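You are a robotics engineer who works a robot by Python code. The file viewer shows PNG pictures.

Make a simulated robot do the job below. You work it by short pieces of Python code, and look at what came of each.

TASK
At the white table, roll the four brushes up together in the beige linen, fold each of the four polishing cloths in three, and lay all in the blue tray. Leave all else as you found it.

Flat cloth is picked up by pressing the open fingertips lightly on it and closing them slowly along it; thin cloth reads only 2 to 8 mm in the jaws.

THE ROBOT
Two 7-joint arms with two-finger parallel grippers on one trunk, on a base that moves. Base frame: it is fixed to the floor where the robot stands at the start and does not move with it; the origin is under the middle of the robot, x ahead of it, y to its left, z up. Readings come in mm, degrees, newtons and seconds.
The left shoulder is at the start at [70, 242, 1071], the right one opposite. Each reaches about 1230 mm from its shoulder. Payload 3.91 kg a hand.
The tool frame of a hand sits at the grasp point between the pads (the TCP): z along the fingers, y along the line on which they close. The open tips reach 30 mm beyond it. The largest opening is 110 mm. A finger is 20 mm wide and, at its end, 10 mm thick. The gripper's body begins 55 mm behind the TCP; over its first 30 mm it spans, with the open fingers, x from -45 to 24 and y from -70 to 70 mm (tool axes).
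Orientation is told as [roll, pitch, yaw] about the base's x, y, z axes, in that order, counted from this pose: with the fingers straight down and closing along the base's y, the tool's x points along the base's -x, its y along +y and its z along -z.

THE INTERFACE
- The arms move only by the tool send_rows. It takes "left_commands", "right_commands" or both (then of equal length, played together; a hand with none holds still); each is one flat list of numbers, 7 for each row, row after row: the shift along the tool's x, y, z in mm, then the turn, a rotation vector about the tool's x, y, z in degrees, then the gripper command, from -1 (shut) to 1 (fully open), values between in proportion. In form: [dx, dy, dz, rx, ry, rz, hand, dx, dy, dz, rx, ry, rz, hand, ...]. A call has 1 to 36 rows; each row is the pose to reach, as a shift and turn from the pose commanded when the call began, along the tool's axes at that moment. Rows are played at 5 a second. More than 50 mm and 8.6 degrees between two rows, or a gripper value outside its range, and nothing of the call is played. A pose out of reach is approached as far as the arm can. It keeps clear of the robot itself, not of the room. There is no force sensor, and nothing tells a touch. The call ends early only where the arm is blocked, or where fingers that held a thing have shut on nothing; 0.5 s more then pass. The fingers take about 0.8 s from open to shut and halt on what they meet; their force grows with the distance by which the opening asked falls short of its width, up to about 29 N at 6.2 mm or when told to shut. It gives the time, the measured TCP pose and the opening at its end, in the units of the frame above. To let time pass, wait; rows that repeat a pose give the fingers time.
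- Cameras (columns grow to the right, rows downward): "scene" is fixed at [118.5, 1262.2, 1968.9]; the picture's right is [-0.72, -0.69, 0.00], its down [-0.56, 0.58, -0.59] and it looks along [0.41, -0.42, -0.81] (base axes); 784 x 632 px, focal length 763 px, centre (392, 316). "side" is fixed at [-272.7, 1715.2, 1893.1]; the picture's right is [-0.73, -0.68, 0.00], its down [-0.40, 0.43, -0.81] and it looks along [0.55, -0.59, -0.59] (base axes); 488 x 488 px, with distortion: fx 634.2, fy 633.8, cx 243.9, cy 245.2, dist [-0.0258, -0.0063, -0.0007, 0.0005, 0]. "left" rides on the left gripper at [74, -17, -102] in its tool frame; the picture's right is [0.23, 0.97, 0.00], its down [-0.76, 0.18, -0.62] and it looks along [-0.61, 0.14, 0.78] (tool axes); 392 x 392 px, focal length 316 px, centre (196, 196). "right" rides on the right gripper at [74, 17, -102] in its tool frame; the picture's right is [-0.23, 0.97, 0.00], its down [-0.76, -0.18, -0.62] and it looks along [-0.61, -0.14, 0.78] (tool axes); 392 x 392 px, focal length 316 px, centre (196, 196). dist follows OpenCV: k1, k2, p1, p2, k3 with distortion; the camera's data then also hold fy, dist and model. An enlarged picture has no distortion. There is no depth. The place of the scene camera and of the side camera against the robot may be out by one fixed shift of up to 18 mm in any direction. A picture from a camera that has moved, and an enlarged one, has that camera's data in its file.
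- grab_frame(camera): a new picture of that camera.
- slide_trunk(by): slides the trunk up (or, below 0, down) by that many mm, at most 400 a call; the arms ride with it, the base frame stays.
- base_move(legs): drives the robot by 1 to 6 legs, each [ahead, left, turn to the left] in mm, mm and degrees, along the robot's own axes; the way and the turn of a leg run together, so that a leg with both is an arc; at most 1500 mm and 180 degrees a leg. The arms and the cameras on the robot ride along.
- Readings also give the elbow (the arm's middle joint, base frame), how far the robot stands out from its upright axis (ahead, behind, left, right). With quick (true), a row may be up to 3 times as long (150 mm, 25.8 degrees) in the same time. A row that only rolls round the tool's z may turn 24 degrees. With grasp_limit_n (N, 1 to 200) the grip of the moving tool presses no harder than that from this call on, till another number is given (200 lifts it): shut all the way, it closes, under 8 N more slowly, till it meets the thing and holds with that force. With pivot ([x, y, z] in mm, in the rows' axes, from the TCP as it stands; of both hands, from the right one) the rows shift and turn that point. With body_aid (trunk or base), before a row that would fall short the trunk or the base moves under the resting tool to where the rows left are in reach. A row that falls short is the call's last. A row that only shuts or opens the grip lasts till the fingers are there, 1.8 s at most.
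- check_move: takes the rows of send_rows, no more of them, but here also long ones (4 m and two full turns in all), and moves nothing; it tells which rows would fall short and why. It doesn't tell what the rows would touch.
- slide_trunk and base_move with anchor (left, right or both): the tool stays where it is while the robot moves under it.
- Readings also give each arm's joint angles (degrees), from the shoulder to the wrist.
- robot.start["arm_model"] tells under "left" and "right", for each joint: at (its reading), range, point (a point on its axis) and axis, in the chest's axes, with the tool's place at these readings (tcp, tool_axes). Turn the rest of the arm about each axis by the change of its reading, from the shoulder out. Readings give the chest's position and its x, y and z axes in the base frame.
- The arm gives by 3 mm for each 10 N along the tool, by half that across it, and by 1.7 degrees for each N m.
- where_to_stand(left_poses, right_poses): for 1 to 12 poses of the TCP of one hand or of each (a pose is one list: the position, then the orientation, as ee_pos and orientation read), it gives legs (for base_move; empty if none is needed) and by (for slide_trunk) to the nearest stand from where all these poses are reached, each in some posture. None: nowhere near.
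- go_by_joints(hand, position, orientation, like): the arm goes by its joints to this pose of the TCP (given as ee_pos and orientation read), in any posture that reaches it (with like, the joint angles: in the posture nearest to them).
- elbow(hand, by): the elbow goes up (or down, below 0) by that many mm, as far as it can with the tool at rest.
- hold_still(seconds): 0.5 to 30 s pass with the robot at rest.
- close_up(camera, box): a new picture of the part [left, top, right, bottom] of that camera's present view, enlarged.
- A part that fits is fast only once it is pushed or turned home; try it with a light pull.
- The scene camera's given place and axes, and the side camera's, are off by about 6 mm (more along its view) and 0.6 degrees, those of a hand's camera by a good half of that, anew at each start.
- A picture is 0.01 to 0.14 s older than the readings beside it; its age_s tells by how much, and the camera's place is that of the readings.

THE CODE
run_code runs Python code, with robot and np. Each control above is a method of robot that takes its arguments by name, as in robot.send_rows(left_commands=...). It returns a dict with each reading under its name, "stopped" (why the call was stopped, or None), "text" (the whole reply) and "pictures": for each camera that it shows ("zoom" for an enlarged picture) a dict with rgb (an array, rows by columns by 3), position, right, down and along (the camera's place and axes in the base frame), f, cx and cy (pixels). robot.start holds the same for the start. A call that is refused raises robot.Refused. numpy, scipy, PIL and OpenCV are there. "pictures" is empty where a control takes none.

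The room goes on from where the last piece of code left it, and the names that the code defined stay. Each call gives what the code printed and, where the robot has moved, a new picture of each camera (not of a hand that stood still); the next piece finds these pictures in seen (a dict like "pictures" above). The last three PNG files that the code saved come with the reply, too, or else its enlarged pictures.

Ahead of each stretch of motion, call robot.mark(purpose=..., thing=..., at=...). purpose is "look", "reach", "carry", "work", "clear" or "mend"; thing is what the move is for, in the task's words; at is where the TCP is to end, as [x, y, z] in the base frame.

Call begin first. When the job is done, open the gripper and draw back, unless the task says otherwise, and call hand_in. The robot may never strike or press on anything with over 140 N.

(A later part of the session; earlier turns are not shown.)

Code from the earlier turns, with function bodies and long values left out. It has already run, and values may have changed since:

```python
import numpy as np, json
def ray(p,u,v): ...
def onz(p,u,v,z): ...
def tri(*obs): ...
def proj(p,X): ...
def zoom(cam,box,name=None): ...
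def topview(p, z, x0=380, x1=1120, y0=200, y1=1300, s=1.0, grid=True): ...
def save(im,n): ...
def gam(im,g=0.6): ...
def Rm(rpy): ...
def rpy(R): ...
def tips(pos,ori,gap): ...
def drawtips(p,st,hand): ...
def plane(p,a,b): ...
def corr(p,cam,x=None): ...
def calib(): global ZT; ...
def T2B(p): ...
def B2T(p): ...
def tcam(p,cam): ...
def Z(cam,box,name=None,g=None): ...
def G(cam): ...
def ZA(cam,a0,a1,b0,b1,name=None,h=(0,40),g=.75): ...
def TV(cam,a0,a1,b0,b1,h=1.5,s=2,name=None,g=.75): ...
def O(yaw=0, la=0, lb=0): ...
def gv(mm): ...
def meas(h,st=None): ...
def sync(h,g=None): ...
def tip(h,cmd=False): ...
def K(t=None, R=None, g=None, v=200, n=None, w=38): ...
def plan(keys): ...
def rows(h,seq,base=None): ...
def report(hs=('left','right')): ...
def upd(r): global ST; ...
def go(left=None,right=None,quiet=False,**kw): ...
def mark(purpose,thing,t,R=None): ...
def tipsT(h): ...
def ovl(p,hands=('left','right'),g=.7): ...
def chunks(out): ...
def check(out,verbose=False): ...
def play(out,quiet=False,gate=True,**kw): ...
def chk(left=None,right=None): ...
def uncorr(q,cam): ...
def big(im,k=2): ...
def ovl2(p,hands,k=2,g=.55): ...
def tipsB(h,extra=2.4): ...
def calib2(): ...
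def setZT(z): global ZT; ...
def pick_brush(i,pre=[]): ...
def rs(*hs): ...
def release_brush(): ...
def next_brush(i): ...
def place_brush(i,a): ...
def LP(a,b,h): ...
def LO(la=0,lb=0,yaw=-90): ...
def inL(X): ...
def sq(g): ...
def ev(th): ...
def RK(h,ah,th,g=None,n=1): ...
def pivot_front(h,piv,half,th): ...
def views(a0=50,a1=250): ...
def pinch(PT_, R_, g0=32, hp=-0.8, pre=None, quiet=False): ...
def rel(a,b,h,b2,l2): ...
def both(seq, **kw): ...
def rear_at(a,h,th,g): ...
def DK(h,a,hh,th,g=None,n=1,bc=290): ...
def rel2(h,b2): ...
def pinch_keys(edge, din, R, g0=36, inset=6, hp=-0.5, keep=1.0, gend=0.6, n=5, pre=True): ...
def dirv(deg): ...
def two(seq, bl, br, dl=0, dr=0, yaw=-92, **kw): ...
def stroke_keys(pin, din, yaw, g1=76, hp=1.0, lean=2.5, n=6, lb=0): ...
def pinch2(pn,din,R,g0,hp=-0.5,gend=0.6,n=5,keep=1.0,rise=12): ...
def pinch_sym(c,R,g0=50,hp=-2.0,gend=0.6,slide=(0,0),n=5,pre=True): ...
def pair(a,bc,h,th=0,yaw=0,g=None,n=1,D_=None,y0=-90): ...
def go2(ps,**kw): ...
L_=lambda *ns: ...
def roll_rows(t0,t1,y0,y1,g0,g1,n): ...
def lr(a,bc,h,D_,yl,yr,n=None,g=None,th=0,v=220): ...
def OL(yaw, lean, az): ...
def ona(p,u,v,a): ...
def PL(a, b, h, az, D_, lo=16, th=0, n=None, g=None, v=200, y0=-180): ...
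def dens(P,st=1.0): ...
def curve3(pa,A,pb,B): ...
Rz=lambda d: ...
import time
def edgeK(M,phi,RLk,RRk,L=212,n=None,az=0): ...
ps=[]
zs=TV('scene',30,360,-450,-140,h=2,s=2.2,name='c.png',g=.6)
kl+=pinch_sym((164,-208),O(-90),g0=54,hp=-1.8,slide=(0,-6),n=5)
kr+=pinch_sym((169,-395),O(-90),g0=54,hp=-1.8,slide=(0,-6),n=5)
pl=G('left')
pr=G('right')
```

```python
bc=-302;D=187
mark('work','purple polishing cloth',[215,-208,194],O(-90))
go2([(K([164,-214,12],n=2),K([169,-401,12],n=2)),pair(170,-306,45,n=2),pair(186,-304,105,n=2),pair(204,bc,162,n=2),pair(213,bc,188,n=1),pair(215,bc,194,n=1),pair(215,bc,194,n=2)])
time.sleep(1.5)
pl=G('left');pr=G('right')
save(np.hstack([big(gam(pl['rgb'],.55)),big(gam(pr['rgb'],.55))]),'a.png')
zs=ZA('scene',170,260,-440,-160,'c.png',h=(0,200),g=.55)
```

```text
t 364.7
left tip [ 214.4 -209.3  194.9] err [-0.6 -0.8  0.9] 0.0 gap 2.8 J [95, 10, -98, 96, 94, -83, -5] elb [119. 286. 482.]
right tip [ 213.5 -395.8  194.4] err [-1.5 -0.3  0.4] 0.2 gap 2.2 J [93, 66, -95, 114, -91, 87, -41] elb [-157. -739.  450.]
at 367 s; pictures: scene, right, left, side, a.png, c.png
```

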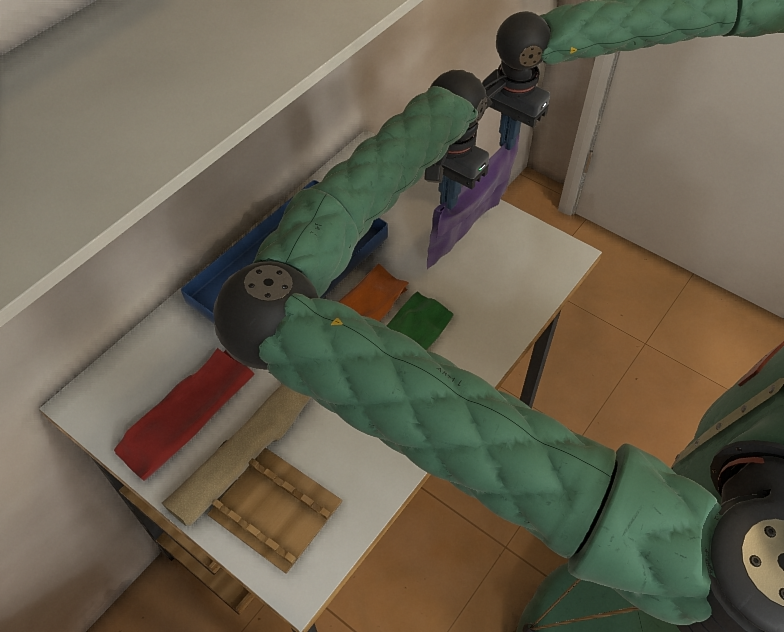

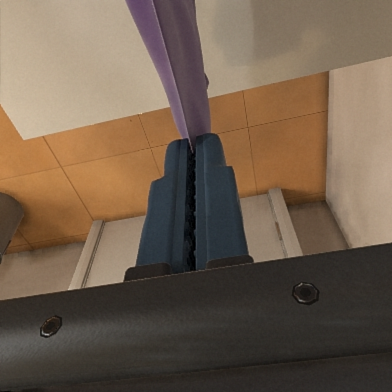

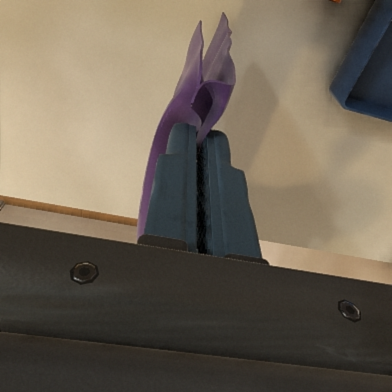

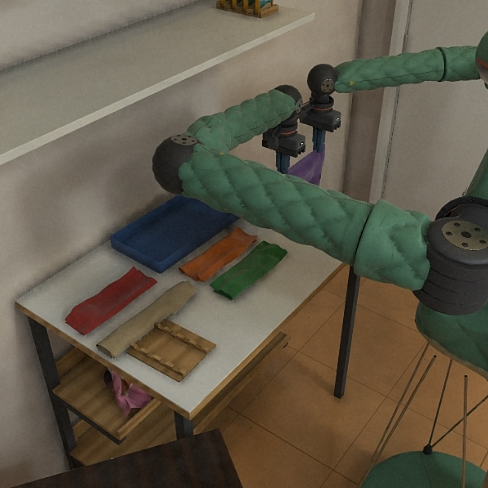

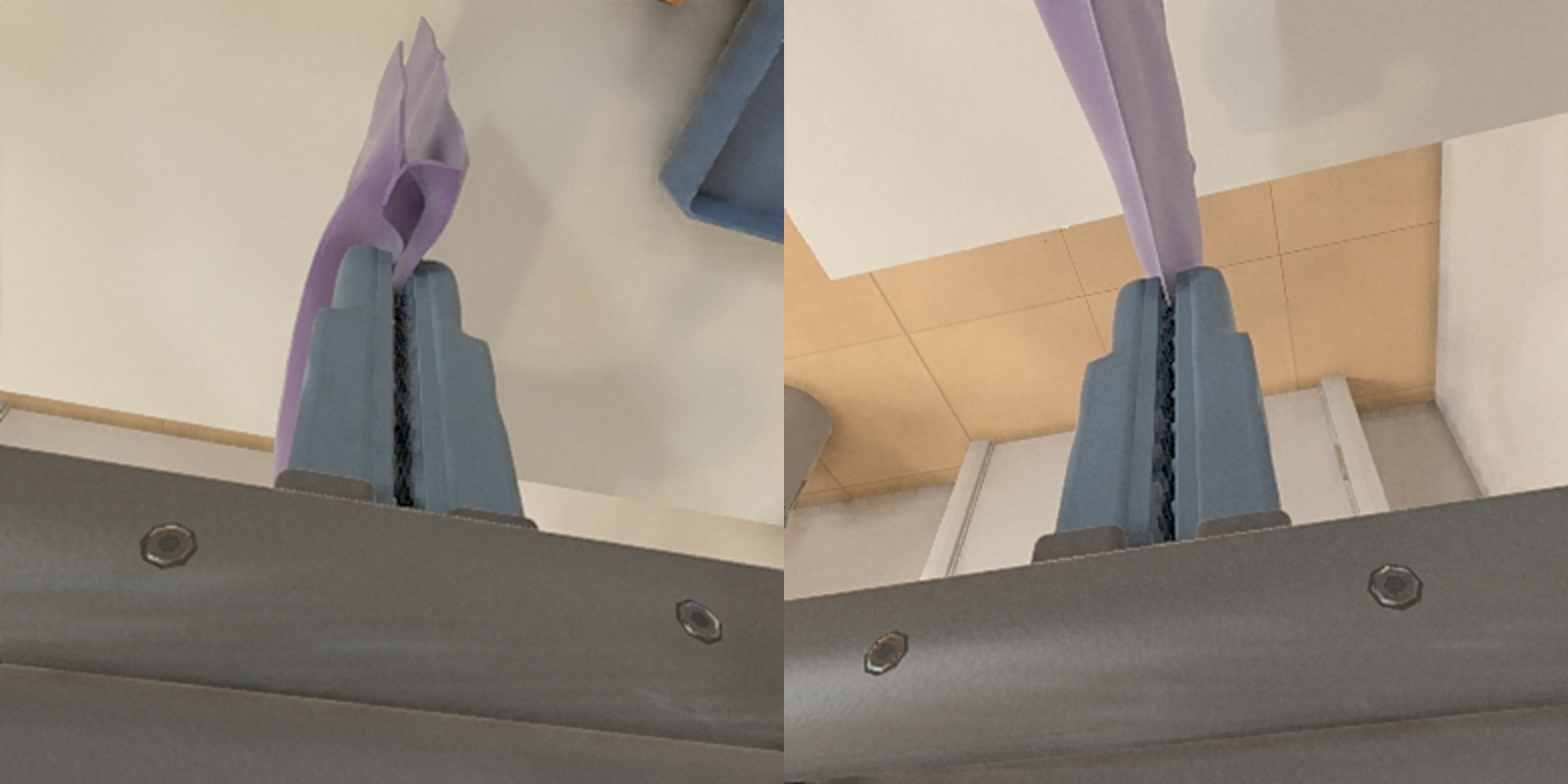

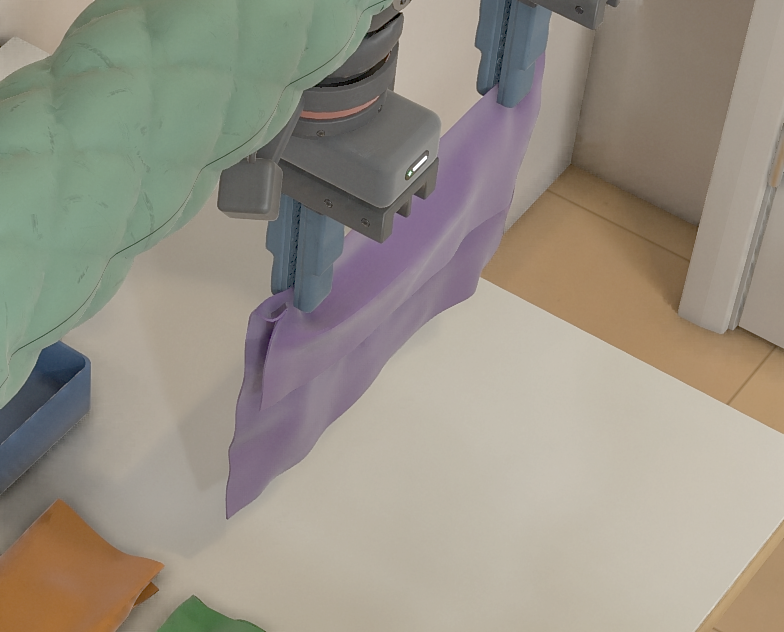

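```python
print(tri((zs,227,519),(pl,421/2,16/2)),tri((zs,261,410),(pl,401/2,41/2)),ona(zs,476,292,218),ona(zs,505,210,208))
ae=212
mark('work','purple polishing cloth',[ae+98,-208,76],O(-90))
go2([pair(ae+da,bc,h,th) for da,h,th in [(0,180,0),(1,166,0),(9,155,0),(25,142,0),(46,125,0),(70,103,0),(89,85,-4),(98,76,-8)]])
pl=G('left');pr=G('right')
save(np.hstack([big(gam(pl['rgb'],.55)),big(gam(pr['rgb'],.55))]),'a.png')
zs=TV('scene',180,360,-450,-150,h=1.5,s=2.4,name='c.png',g=.6)
```

```text
(array([ 220.1, -168.9,   51.1]), [4.4, 4.4]) (array([ 205.9, -164.8,  152.4]), [0.1, 0.1]) [ 218. -408.   29.] [ 208. -408.  101.]
t 368.8
left tip [ 310.1 -208.4   77.3] err [0.1 0.  1.3] 0.1 gap 2.8 J [89, 8, -104, 84, 81, -74, -11] elb [123. 258. 426.]
right tip [ 309.3 -395.    76.2] err [-0.7  0.4  0.2] 0.1 gap 2.2 J [84, 59, -97, 102, -102, 72, -44] elb [-107. -706.  408.]
at 369 s; pictures: scene, right, left, side, a.png, c.png
```

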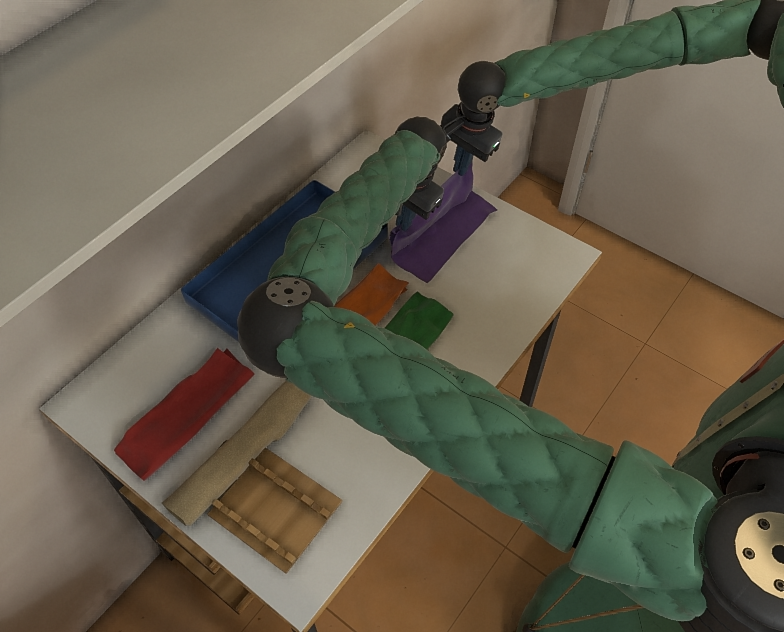

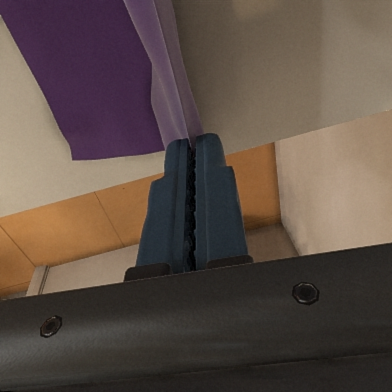

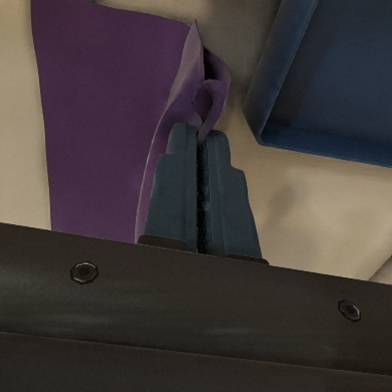

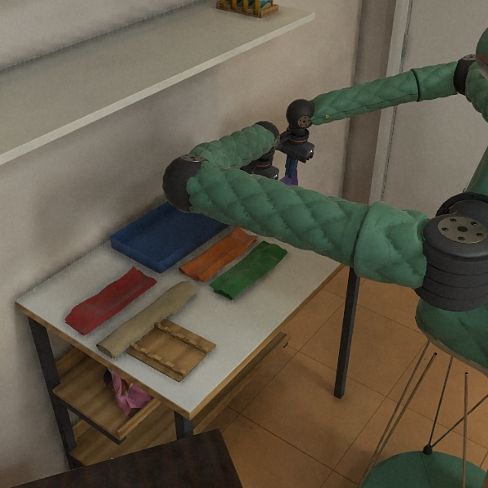

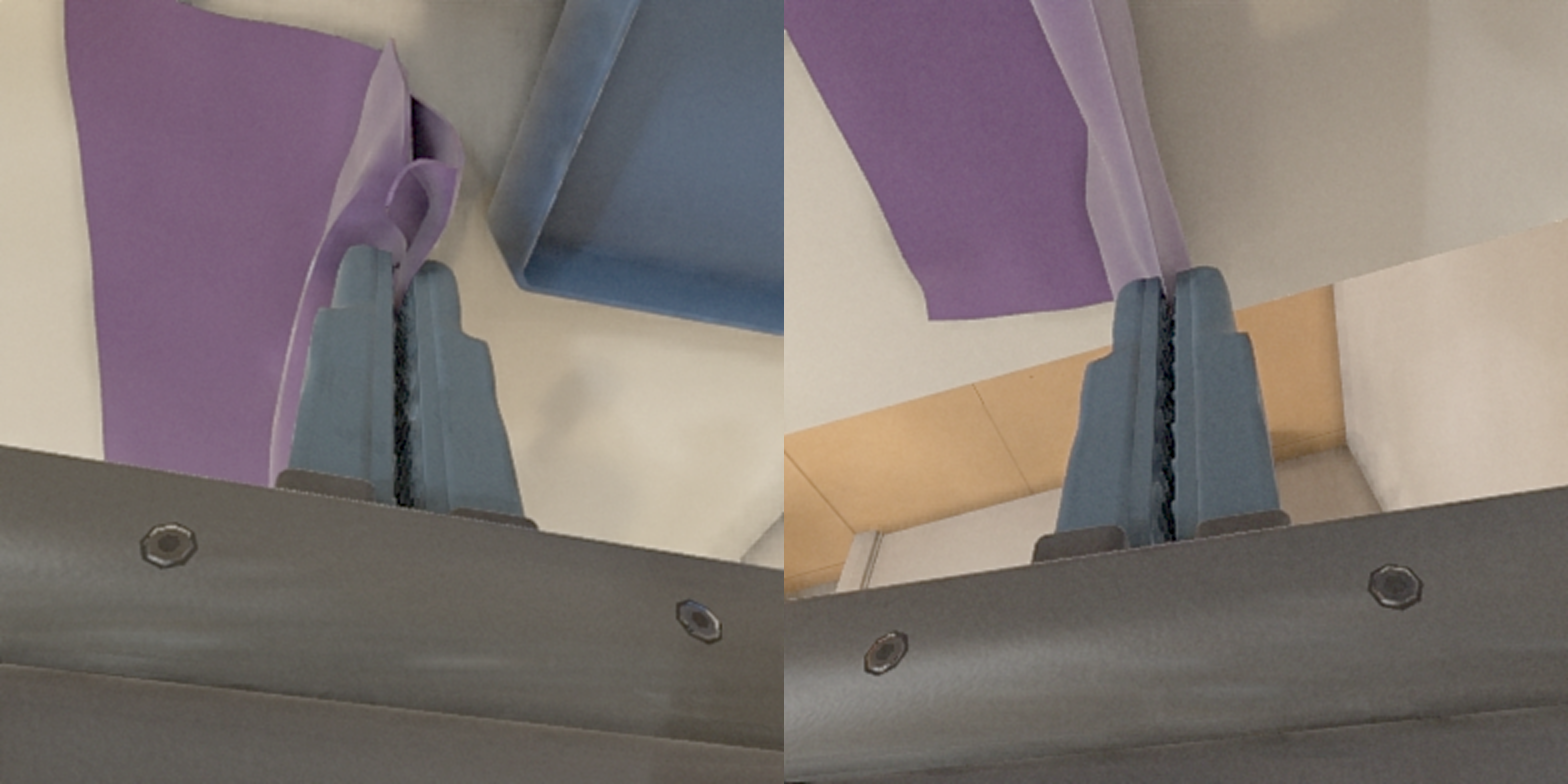

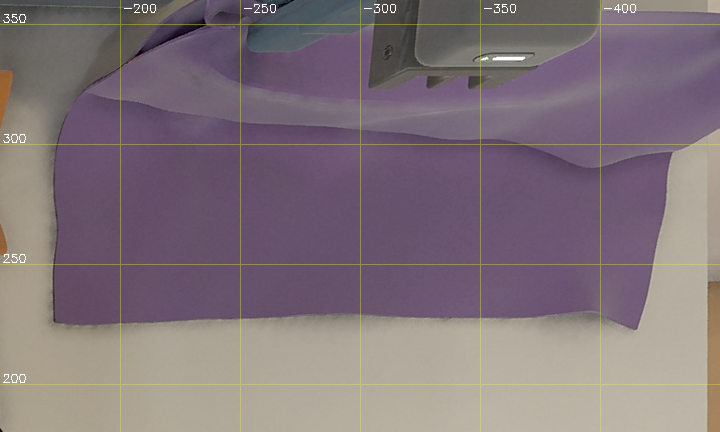

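```python
Ec=227
mark('work','purple polishing cloth',[Ec+14,-208,12],O(-90,-33))
go2([pair(Ec+da,bc,h,th) for da,h,th in [(66,72,-14),(52,63,-20),(37,50,-26),(25,35,-30),(17,21,-33),(14,12,-33)]])
pl=G('left');pr=G('right')
save(np.hstack([big(gam(pl['rgb'],.55)),big(gam(pr['rgb'],.55))]),'a.png')
save(np.hstack([gam(topview(pl,3,180,360,-450,-150,2.4),.6),gam(topview(pr,3,180,360,-450,-150,2.4),.6)]),'b.png')
```

```text
t 370.5
left tip [ 240.4 -209.    12.9] err [-0.6 -0.5  0.9] 0.3 gap 2.8 J [88, 6, -115, 100, 48, -73, 19] elb [122. 250. 412.]
right tip [ 240.  -395.5   13.1] err [-0.9 -0.   1.1] 0.2 gap 2.2 J [74, 68, -100, 119, -141, 55, -21] elb [-192. -751.  376.]
at 371 s; pictures: scene, right, left, side, a.png, b.png
```

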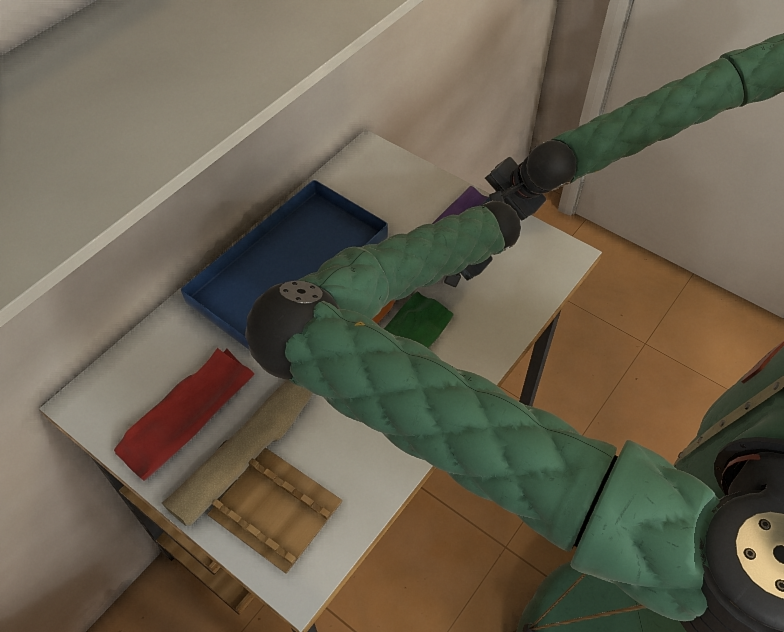

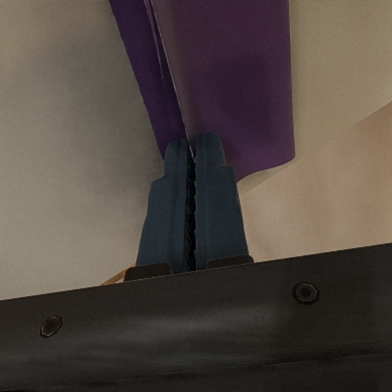

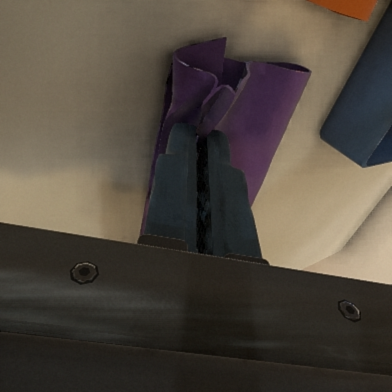

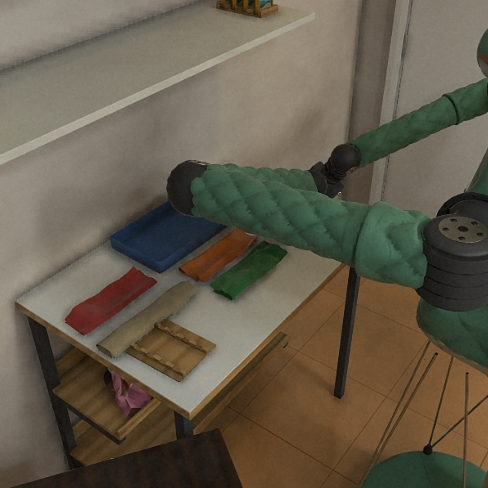

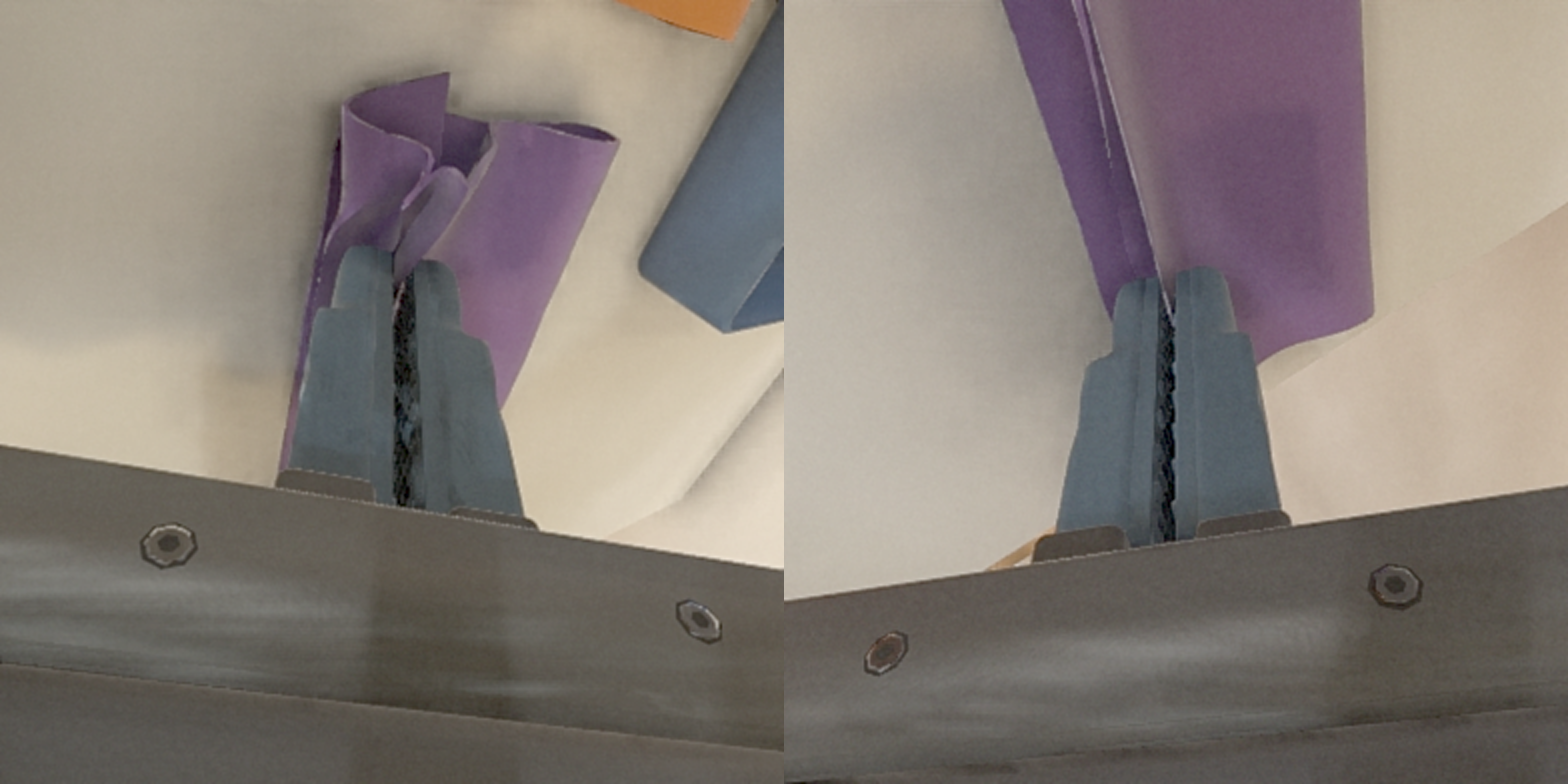

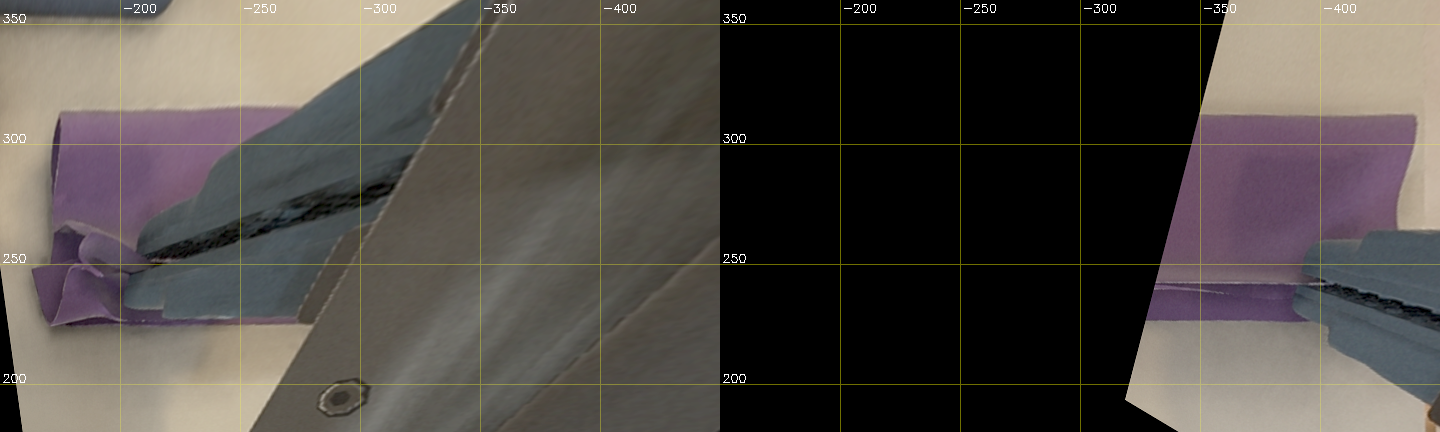

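```python
z1=Z('left',[140,20,320,200]);save(big(gam(z1['rgb'],.5)),'a.png')
z2=Z('right',[90,0,260,170]);save(big(gam(z2['rgb'],.5)),'b.png')
z3=ZA('side',210,330,-260,-150,None,h=(0,40));save(big(gam(z3['rgb'],.5)),'c.png')
```

```text
at 371 s; pictures: a.png, b.png, c.png
```

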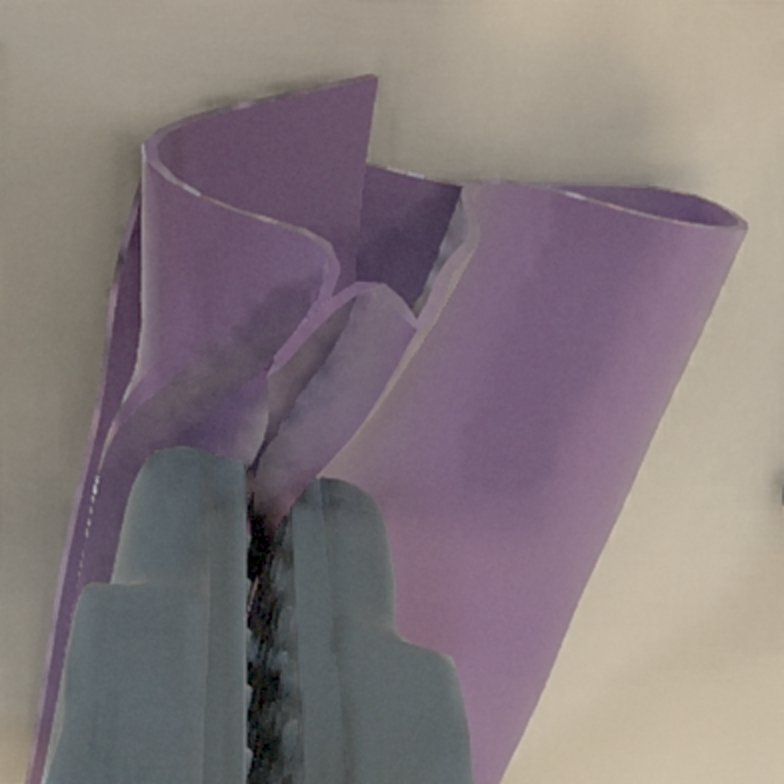

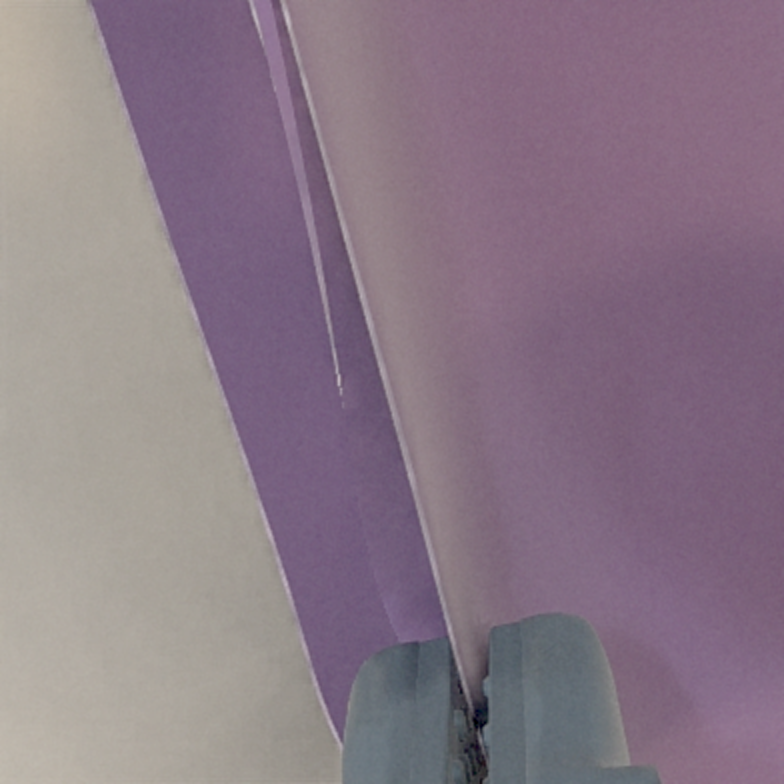

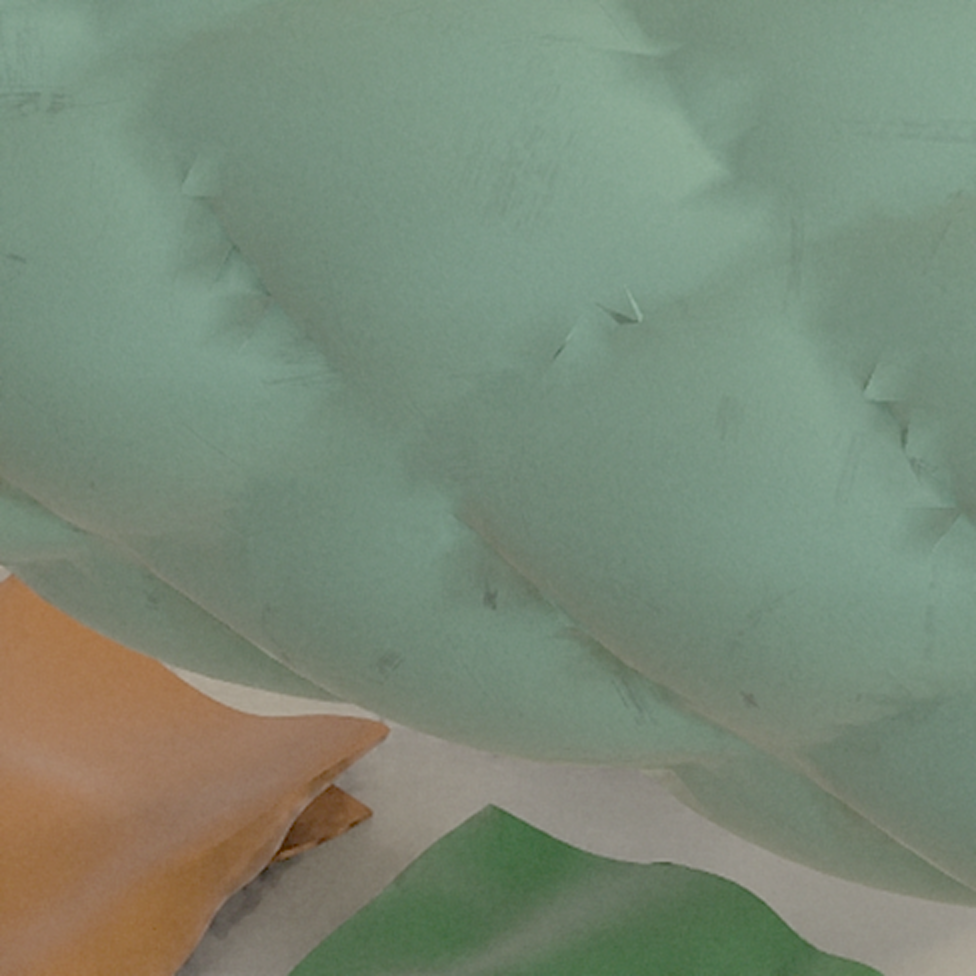

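```python
mark('mend','purple polishing cloth',[305,-208,42],O(-90,-30))
L_=[(250,28),(268,46),(290,60),(308,62),(311,50),(306,42)];R_=[(248,28),(263,48),(284,64),(304,72),(308,68),(303,62)]
go(left=[K([a,-209.5,h],O(-90,-31),n=1) for a,h in L_],right=[K([a,-394.5,h],O(-90,-26),n=1) for a,h in R_])
pl=G('left');pr=G('right')
save(np.hstack([big(gam(pl['rgb'],.55)),big(gam(pr['rgb'],.55))]),'a.png')
save(np.hstack([gam(topview(pl,3,180,360,-450,-150,2.4),.6),gam(topview(pr,3,180,360,-450,-150,2.4),.6)]),'b.png')
zs=ZA('scene',200,350,-440,-160,'c.png',h=(0,70),g=.55)
```

```text
t 372.4
left tip [ 306.  -209.5   42.7] err [ 0.  -0.1  0.7] 0.2 gap 2.8 J [90, 7, -112, 94, 54, -70, 10] elb [123. 252. 432.]
right tip [ 302.4 -394.5   61.7] err [-0.7  0.1 -0.4] 0.3 gap 2.2 J [81, 64, -98, 111, -124, 60, -32] elb [-149. -732.  396.]
at 372 s; pictures: scene, right, left, side, a.png, b.png, c.png
```

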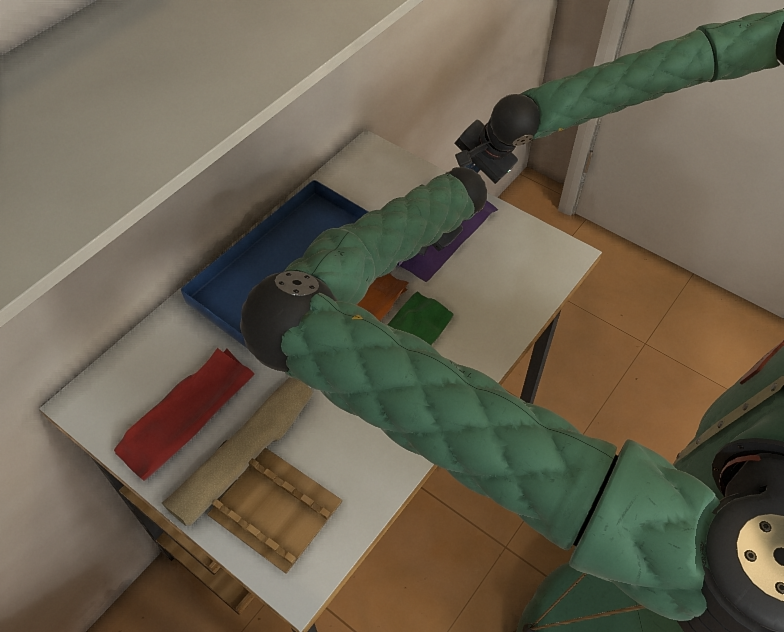

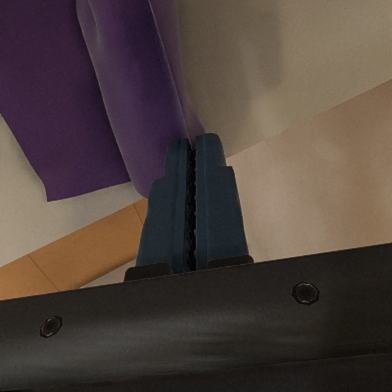

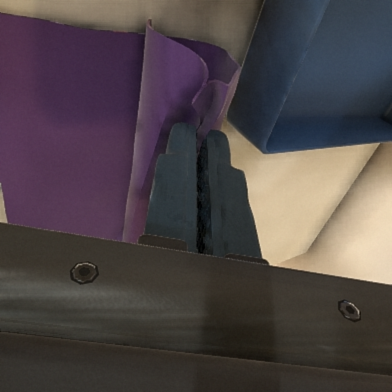

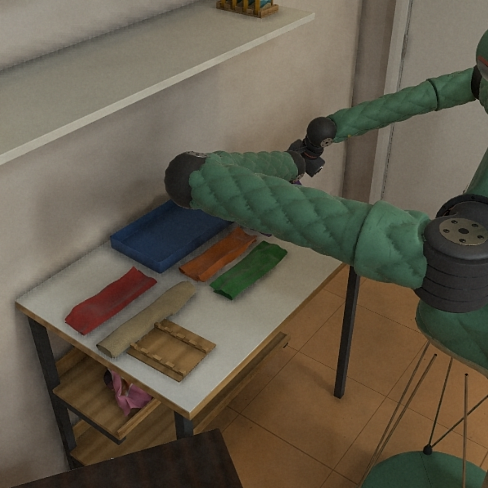

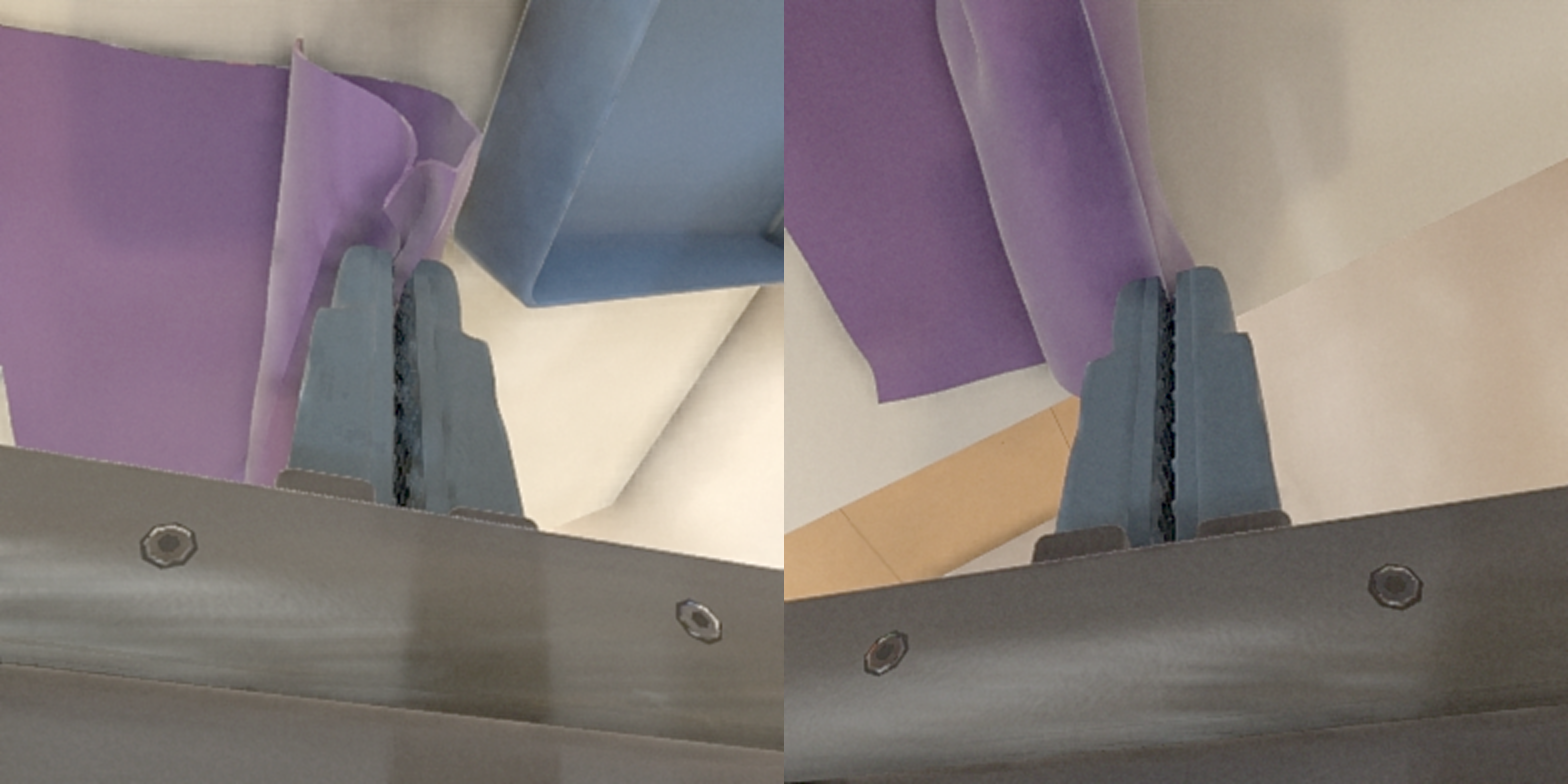

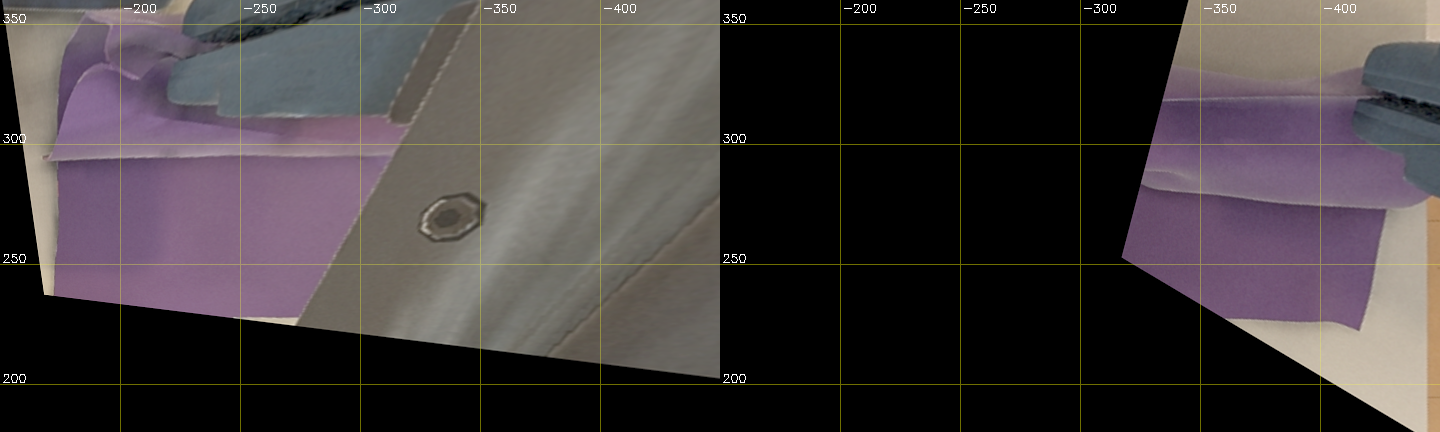

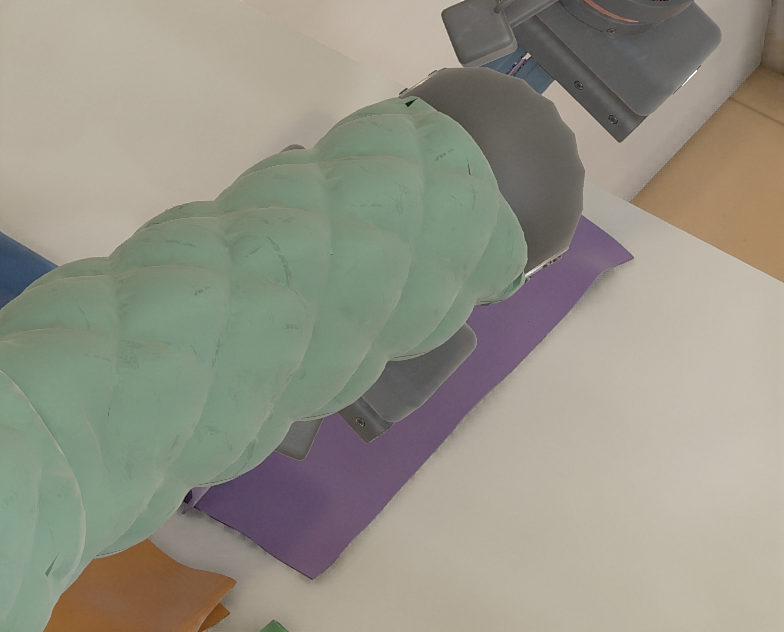

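```python
L_=[(292,34),(274,27),(258,19),(248,13),(245,12)];R_=[(287,52),(269,40),(253,25),(243,14),(240,12)]
go(left=[K([a,-209,h],O(-90,-33),n=1) for a,h in L_],right=[K([a,-395,h],O(-90,t),n=1) for (a,h),t in zip(R_,(-28,-30,-33,-33,-33))])
pl=G('left');pr=G('right')
save(np.hstack([big(gam(pl['rgb'],.55)),big(gam(pr['rgb'],.55))]),'a.png')
save(np.hstack([gam(topview(pl,3,180,360,-450,-150,2.4),.6),gam(topview(pr,3,180,360,-450,-150,2.4),.6)]),'b.png')
```

```text
t 373.8
left tip [ 245.  -209.1   13. ] err [-0.1 -0.   0.9] 0.3 gap 2.8 J [88, 6, -115, 100, 48, -73, 18] elb [122. 251. 412.]
right tip [ 239.4 -395.2   12.2] err [-0.5 -0.2  0.2] 0.2 gap 2.2 J [73, 68, -99, 119, -141, 55, -21] elb [-193. -751.  374.]
at 374 s; pictures: scene, right, left, side, a.png, b.png
```

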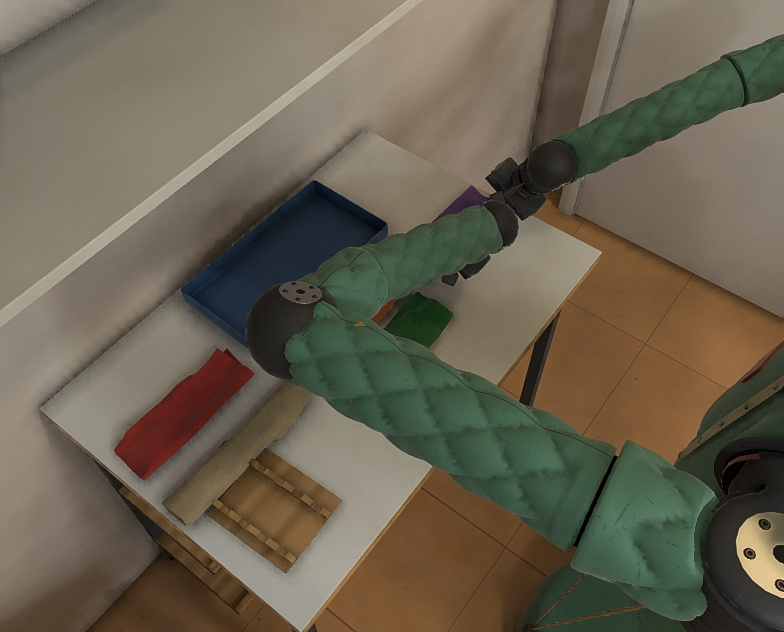

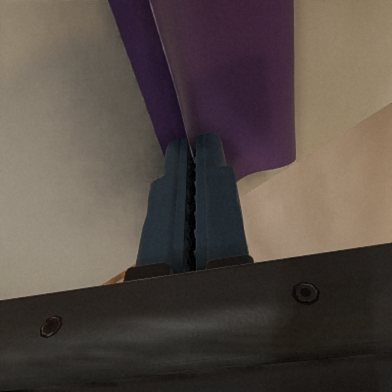

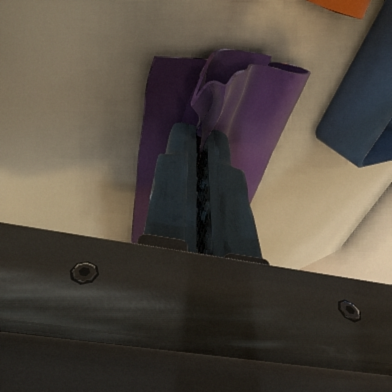

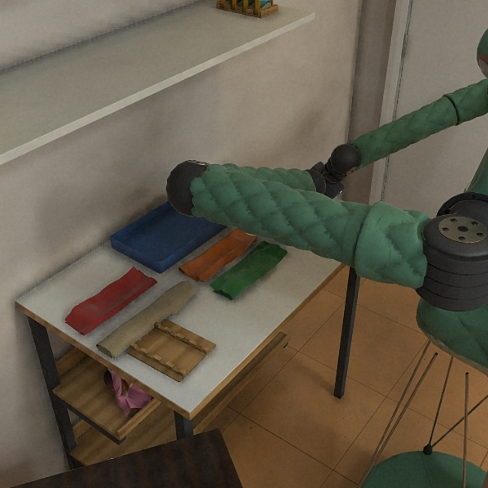

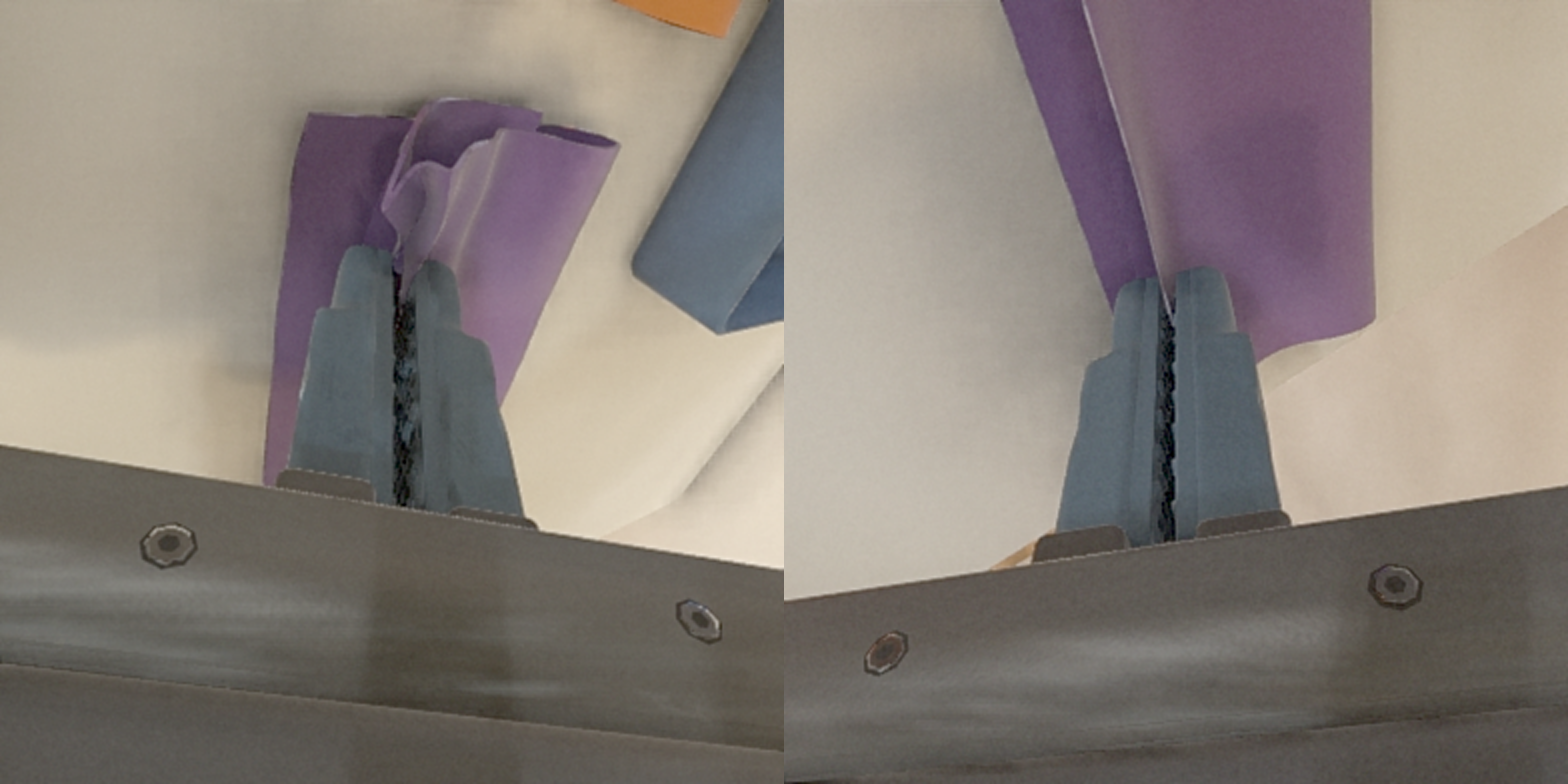

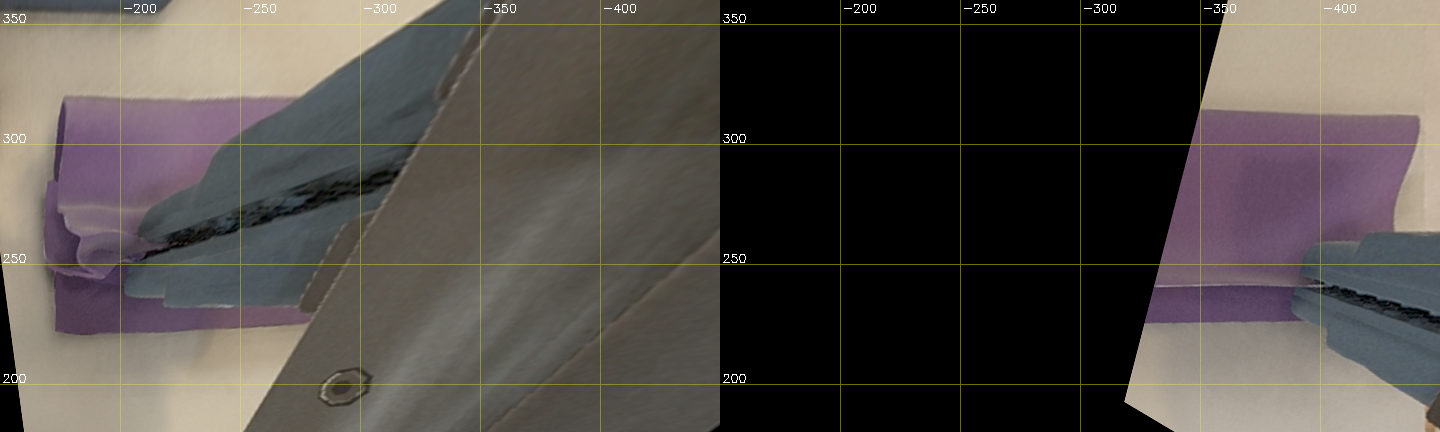

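```python
mark('clear','purple polishing cloth',[225,-205,60],O(-70))
kl=[K([241,-209,11],g=8,n=1),K([238,-209,11],g=14,n=1),K([234,-209,15],g=17,n=1),K([224,-209,29],O(-90,-32),g=19,n=1),K([215,-205,55],O(-82,-25),g=24,n=1)]
kr=[K([234,-395,11],g=8,n=1),K([231,-395,11],g=14,n=1),K([227,-395,15],g=17,n=1),K([217,-395,29],O(-90,-32),g=19,n=1),K([208,-398,55],O(-82,-25),g=24,n=1)]
go(left=kl,right=kr,quiet=True)
mark('reach','purple polishing cloth',[268,-193,42],O(0,0,3))
go(left=[K([250,-192,62],O(-35,-6,3),g=46),K([268,-193,42],O(0,0,3),g=58)],right=[K([246,-408,62],O(-35,-6,-3),g=46),K([268,-405,42],O(0,0,-3),g=58)])
pl=G('left');pr=G('right')
save(np.hstack([big(gam(pl['rgb'],.55)),big(gam(pr['rgb'],.55))]),'a.png')
save(np.hstack([gam(topview(pl,3,180,360,-460,-130,2.4),.6),gam(topview(pr,3,180,360,-460,-130,2.4),.6)]),'b.png')
zs=ZA('scene',200,350,-440,-160,'c.png',h=(0,30),g=.55)
```

```text
t 379.4
left tip [ 269.  -192.7   43.5] err [0.9 0.4 1.5] 0.3 gap 57.7 J [78, 12, -93, 87, 78, -80, 77] elb [107. 297. 334.]
right tip [ 267.3 -404.9   43. ] err [-0.8  0.1  1. ] 0.3 gap 58.2 J [86, 60, -104, 102, -94, 71, -137] elb [-118. -714.  420.]
at 379 s; pictures: scene, right, left, side, a.png, b.png, c.png
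```

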